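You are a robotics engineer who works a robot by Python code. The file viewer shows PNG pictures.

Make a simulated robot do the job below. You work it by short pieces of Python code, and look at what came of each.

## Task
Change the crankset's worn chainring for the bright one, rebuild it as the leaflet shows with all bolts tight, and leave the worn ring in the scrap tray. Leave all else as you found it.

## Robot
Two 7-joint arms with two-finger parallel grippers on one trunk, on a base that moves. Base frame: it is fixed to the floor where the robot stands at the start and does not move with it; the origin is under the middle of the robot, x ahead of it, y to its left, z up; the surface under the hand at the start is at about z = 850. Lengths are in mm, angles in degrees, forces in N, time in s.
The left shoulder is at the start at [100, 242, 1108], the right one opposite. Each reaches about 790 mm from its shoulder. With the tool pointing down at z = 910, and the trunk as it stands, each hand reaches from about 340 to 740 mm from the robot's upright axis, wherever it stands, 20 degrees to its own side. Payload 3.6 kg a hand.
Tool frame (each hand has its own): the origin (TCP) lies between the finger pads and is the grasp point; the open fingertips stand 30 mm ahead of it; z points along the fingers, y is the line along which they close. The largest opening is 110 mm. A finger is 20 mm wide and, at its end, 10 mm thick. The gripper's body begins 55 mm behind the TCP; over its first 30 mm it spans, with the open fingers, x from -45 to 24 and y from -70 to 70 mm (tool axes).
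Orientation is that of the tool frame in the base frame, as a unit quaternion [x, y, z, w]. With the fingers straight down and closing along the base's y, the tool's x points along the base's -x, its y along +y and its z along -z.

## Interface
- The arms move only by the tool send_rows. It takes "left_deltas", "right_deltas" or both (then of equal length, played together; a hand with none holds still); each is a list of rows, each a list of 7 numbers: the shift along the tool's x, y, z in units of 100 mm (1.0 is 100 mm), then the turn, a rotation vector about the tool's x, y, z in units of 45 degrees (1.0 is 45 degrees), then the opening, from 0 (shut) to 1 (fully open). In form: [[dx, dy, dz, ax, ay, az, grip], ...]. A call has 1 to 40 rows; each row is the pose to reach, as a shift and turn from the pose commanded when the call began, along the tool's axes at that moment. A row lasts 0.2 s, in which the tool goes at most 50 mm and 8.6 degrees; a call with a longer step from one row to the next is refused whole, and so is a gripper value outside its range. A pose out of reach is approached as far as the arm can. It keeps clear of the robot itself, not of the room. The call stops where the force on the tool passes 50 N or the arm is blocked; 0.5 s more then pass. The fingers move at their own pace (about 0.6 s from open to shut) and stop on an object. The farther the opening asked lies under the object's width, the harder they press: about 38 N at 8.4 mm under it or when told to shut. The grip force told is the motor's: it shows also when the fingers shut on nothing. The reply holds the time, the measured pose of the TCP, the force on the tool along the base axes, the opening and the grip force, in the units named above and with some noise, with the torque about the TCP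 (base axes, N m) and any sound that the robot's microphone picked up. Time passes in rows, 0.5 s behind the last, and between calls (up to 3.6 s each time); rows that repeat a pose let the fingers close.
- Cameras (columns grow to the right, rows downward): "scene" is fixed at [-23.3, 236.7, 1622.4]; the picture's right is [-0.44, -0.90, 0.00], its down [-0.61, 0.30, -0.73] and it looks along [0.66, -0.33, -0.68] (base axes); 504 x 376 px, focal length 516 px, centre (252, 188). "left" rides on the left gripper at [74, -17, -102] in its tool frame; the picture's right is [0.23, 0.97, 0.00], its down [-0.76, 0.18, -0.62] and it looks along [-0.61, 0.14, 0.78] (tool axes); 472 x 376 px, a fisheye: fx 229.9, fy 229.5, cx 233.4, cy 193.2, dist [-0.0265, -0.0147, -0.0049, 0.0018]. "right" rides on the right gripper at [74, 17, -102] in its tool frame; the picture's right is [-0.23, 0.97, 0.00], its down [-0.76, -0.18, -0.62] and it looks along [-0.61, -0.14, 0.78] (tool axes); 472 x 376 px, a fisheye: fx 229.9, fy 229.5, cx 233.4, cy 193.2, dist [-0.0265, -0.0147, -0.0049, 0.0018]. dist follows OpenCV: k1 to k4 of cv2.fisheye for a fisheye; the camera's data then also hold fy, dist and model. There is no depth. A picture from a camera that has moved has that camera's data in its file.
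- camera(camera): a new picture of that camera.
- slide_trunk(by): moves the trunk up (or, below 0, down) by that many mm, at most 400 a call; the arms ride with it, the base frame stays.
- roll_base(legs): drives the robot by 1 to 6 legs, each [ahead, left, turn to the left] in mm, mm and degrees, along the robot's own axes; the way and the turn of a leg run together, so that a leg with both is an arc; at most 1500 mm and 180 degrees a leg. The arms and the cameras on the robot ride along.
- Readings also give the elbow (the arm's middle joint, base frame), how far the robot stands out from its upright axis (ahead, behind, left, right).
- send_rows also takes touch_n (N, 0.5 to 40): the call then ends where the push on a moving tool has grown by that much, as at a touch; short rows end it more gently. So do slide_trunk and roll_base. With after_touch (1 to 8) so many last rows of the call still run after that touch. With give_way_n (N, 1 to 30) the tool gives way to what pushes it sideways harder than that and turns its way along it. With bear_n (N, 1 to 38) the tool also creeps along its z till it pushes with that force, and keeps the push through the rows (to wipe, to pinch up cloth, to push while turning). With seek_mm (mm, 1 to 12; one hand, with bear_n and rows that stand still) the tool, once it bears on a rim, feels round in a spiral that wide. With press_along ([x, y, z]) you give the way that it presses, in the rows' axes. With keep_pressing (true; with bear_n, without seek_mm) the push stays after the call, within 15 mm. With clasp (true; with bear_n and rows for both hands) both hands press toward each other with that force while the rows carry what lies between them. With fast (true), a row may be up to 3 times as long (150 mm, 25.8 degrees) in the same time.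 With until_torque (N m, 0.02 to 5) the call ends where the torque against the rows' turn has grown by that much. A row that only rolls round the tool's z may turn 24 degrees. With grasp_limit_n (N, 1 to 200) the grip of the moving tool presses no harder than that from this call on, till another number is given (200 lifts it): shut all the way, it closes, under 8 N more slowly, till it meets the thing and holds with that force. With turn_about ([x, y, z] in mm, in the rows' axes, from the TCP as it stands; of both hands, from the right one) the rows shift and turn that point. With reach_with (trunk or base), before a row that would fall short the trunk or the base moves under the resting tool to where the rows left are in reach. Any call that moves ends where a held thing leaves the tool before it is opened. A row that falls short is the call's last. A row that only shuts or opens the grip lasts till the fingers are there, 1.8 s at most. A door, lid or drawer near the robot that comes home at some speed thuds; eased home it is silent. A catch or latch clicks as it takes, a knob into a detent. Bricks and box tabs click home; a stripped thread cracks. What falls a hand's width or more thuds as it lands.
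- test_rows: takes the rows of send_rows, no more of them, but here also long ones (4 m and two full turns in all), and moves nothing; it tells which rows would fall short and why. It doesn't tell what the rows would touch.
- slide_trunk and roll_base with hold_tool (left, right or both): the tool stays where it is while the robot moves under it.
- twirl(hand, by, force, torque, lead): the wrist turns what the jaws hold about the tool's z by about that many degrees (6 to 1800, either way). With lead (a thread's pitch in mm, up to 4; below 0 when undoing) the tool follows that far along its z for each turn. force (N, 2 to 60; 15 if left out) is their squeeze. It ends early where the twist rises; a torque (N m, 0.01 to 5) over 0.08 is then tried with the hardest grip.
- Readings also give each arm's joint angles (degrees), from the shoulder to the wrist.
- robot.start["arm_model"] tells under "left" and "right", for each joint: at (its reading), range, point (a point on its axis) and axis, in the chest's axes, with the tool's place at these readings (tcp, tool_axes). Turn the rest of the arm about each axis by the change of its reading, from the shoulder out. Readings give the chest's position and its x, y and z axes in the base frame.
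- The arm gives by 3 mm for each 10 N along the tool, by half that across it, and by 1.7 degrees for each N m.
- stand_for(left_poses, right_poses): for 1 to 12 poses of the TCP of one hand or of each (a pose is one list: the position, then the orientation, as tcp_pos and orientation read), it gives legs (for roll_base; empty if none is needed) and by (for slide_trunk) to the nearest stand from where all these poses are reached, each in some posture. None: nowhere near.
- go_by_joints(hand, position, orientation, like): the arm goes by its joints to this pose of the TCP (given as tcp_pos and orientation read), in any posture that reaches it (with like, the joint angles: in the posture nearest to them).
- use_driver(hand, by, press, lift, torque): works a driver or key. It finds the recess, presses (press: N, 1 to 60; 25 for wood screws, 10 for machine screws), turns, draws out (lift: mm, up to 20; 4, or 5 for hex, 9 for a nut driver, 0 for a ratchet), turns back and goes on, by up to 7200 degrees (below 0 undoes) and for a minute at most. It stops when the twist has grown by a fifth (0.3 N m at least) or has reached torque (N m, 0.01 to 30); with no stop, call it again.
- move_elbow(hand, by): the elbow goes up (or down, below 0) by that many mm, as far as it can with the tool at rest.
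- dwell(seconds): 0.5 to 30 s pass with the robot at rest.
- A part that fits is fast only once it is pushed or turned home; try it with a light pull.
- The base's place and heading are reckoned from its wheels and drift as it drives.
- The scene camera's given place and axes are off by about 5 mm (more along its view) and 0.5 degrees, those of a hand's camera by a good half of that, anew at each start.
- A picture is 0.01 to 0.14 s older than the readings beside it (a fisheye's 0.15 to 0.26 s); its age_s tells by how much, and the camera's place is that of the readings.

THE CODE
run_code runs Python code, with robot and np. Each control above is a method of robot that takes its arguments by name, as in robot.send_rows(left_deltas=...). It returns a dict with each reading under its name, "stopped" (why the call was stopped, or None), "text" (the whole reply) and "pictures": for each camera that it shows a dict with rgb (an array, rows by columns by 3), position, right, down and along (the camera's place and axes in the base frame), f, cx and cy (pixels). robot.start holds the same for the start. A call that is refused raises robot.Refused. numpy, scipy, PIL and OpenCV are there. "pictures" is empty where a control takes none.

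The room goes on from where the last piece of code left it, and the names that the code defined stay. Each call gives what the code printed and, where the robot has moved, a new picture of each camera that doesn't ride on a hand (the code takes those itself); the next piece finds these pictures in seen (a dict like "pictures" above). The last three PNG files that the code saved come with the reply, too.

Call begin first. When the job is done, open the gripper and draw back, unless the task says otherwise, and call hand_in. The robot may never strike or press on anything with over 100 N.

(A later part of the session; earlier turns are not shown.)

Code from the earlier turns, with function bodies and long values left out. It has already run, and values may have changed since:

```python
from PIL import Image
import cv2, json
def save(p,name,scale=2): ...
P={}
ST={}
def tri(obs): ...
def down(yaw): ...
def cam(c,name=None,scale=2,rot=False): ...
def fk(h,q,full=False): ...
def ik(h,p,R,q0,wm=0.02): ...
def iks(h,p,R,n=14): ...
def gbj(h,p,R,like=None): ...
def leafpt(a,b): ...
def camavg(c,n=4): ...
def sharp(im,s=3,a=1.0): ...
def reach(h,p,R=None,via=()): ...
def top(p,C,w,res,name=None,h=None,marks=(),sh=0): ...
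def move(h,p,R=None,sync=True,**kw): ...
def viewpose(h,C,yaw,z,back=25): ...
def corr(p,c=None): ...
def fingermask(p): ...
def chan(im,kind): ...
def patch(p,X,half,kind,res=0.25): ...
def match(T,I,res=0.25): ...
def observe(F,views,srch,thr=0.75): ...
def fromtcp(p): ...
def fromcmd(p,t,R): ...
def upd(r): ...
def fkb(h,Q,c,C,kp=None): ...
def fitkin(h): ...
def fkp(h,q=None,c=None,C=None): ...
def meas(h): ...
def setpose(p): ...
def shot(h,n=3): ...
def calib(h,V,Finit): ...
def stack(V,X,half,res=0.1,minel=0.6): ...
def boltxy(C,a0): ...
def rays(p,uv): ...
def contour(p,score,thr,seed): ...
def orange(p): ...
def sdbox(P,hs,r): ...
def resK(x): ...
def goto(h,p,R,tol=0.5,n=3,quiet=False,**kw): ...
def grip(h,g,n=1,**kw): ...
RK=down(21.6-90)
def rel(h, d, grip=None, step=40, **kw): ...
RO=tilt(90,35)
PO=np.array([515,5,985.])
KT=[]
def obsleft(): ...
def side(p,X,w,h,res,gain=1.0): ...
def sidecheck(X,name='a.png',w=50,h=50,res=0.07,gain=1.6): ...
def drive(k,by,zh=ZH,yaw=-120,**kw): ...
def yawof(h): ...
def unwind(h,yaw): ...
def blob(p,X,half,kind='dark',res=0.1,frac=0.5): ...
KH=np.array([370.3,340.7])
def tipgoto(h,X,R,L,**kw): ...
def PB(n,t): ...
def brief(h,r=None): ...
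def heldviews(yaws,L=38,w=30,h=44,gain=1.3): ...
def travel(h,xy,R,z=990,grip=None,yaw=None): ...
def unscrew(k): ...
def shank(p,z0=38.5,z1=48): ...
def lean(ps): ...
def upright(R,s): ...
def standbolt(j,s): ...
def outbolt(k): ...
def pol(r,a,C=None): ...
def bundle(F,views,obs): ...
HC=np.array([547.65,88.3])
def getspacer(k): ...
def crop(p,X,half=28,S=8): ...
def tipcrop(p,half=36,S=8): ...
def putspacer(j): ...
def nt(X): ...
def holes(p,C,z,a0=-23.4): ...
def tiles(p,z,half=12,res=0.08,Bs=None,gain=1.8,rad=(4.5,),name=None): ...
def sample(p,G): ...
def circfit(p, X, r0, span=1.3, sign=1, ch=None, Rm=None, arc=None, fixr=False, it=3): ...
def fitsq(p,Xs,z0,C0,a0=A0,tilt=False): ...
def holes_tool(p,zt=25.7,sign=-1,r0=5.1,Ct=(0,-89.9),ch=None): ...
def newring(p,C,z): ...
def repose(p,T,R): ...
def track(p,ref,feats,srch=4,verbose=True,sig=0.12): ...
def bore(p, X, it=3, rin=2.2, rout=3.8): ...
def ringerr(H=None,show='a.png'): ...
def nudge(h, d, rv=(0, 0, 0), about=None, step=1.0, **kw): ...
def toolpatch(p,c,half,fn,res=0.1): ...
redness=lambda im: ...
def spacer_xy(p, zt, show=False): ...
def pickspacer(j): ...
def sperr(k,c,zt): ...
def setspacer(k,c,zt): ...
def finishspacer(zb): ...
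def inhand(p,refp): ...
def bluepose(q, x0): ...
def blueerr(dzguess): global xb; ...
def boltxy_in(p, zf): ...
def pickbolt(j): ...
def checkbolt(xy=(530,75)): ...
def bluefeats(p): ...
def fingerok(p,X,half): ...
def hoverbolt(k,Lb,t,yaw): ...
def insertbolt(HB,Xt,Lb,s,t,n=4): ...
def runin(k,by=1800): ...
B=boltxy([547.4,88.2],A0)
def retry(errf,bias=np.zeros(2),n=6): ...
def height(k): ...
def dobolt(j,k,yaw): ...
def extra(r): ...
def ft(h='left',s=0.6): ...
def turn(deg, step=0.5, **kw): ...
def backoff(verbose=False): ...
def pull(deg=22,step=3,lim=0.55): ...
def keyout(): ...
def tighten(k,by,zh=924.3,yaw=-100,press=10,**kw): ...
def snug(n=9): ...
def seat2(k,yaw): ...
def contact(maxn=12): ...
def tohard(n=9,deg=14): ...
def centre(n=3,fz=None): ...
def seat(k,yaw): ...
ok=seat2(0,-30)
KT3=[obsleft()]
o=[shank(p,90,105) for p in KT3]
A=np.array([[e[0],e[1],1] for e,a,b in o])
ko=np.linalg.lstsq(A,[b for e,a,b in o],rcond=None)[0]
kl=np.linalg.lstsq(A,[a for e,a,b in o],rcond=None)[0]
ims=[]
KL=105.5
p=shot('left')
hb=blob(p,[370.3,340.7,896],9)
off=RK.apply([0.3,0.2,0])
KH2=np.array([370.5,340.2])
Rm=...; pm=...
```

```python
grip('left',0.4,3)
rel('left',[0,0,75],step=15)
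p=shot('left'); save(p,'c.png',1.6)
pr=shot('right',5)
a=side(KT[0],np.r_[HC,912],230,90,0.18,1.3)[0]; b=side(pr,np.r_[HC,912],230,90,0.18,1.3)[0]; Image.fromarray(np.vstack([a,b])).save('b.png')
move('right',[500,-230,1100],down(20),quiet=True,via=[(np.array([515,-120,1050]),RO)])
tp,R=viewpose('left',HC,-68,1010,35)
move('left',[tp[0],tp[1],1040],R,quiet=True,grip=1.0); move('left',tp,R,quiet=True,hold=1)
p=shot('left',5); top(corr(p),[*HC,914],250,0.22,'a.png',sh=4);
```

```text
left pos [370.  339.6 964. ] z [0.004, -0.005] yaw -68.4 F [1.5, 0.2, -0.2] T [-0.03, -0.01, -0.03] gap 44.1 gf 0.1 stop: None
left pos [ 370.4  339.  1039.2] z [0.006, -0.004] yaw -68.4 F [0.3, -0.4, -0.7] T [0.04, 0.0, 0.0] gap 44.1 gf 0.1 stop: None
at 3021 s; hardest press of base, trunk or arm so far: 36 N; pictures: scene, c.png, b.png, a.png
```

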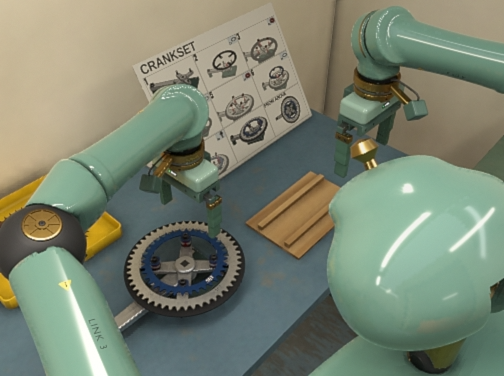

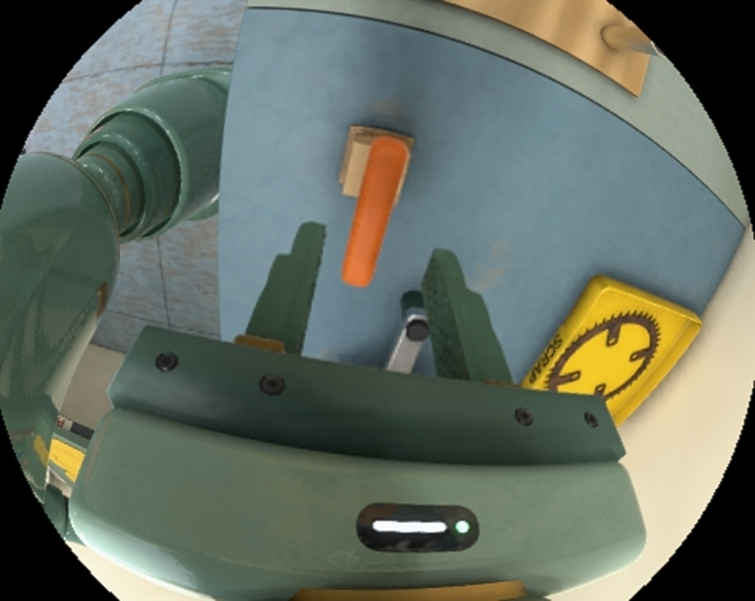

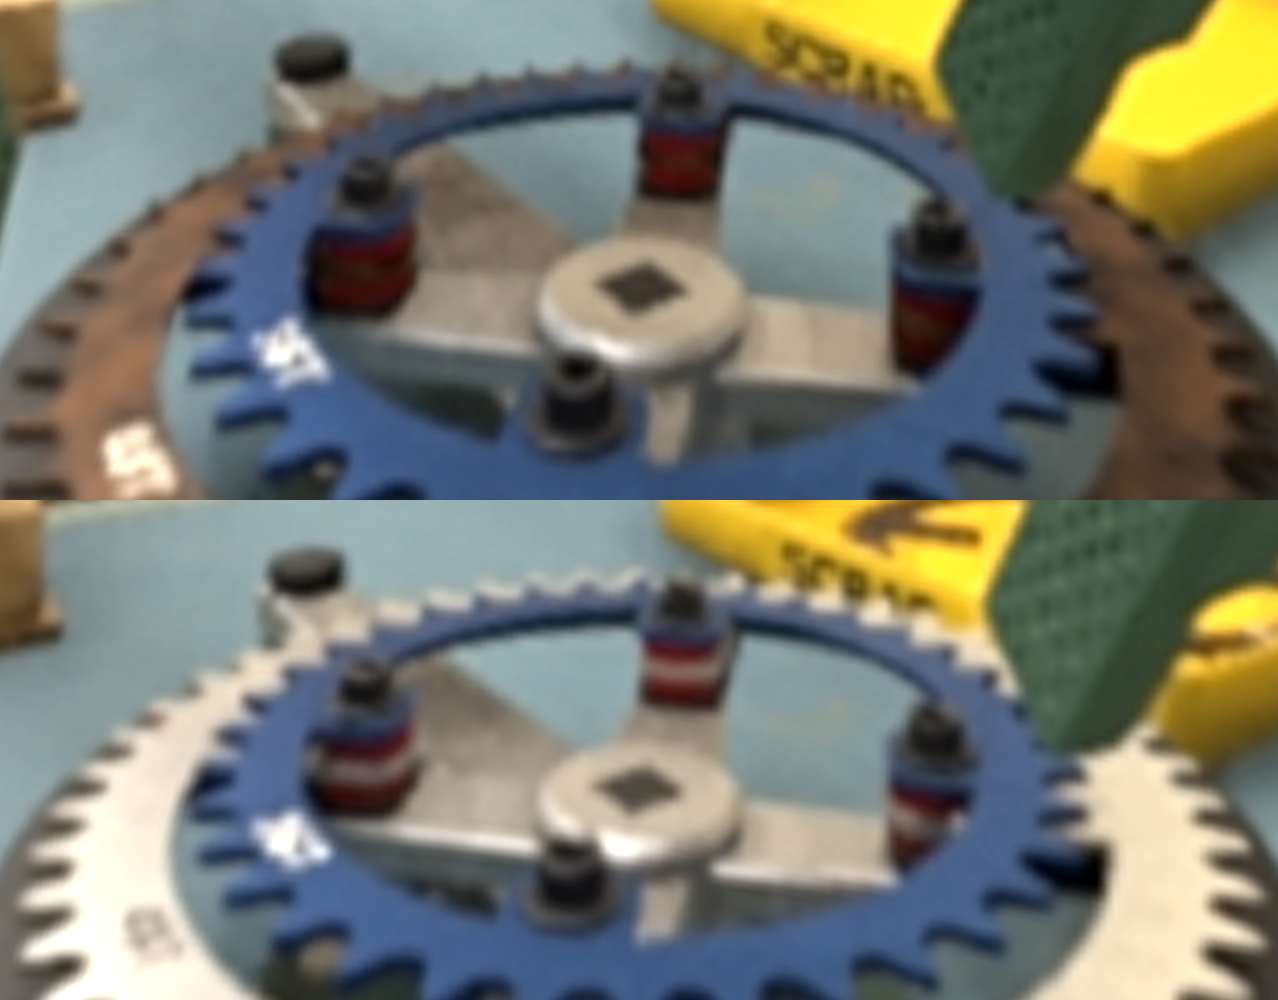

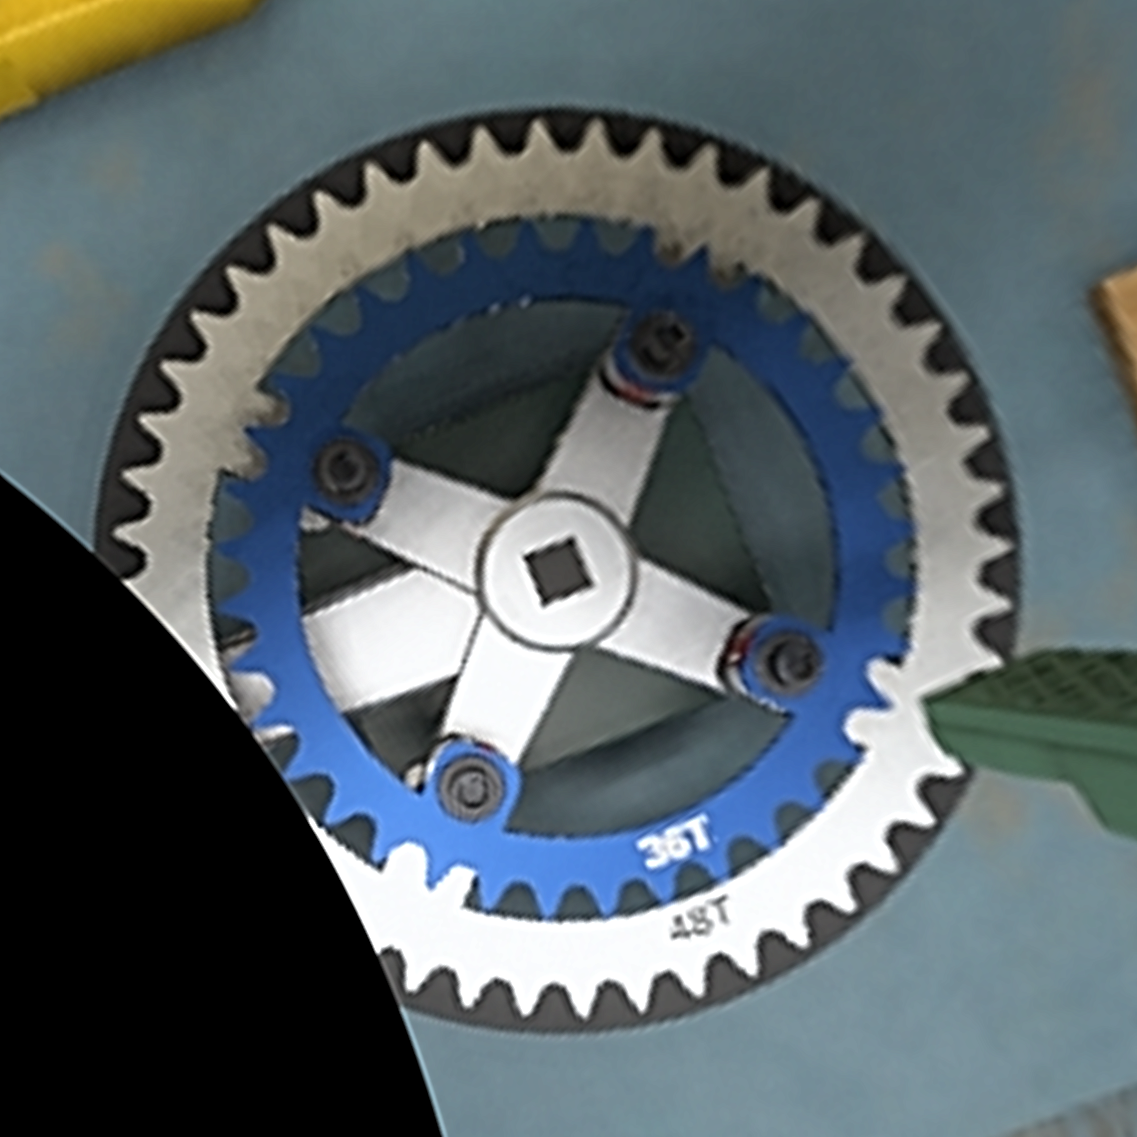

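```python
move('left',[365,255,1090],down(0),grip=1.0,via=[(np.array([520,110,1090]),down(-40))])
move('right',[400,-200,1120],down(0),grip=1.0)
s=cam('scene'); pl=shot('left')
Image.fromarray(np.hstack([P['scene']['rgb'],s['rgb']])).resize((1512,564),Image.LANCZOS).save('a.png')
Image.fromarray(np.hstack([P['left']['rgb'],pl['rgb']])).resize((1416,564),Image.LANCZOS).save('b.png')
print(ST['robot x, y, heading'],ST['left_finger_gap'],ST['right_finger_gap'])
```

```text
left pos [ 367.1  254.7 1090.8] z [0.011, -0.006] yaw -0.2 F [-0.6, 0.3, 0.0] T [0.04, 0.02, 0.01] gap 110.1 gf 0.1 stop: None
right pos [ 401.6 -197.7 1117.9] z [-0.003, 0.0] yaw -0.0 F [-0.5, 0.0, -1.5] T [0.01, 0.03, 0.01] gap 110.3 gf 0.1 stop: None
[-2.0, -2.8, 0.2] 110.1 110.3
at 3025 s; hardest press of base, trunk or arm so far: 36 N; pictures: scene, a.png, b.png
```

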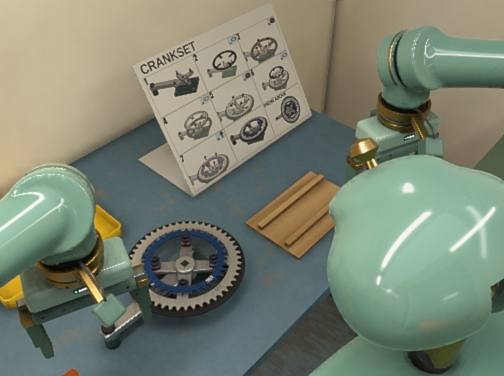

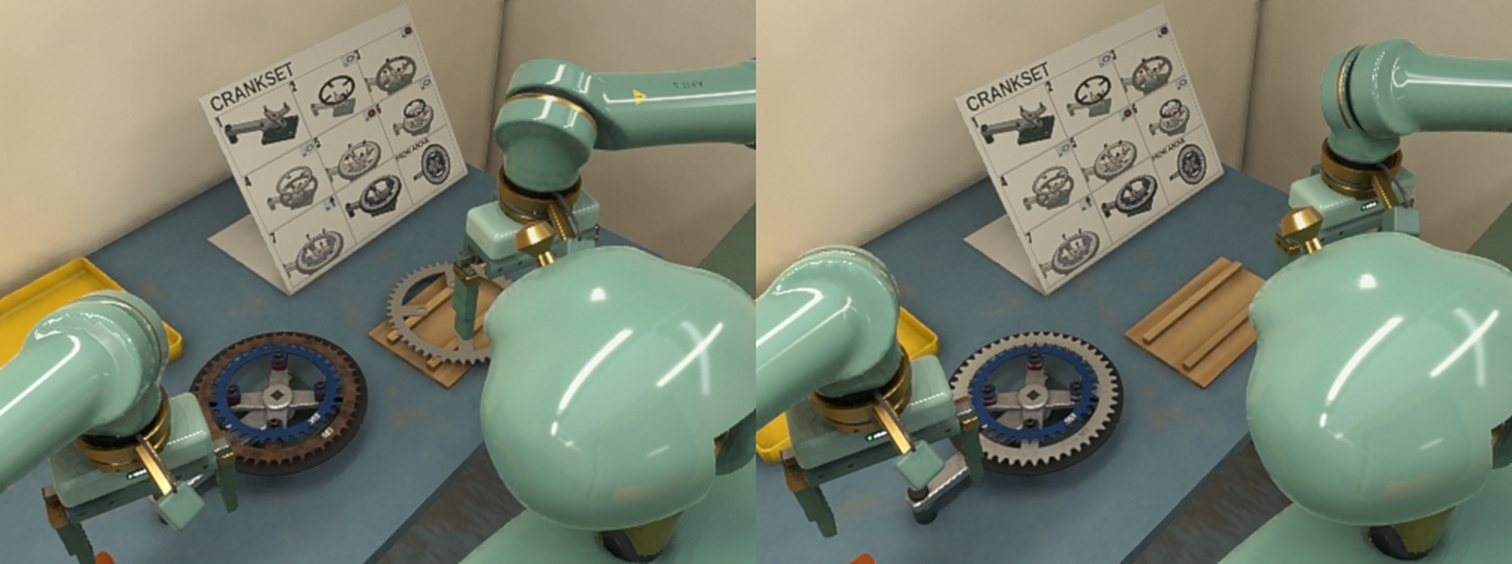

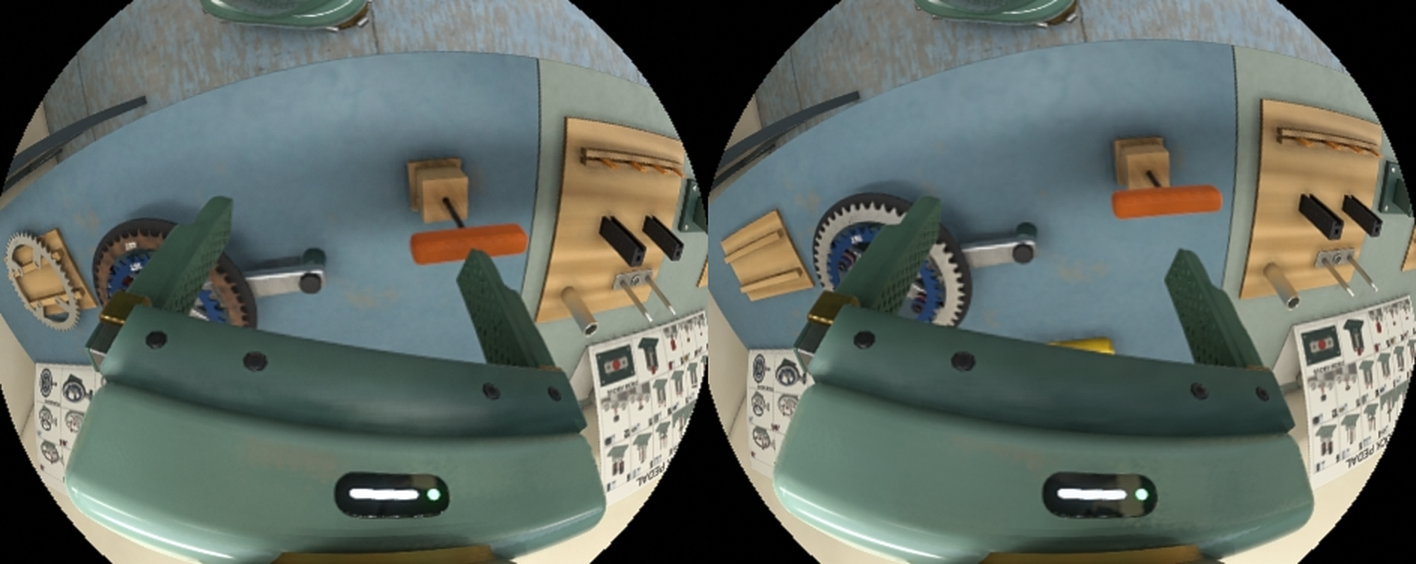

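Request:
hand_in()

```text
Handed in.
```

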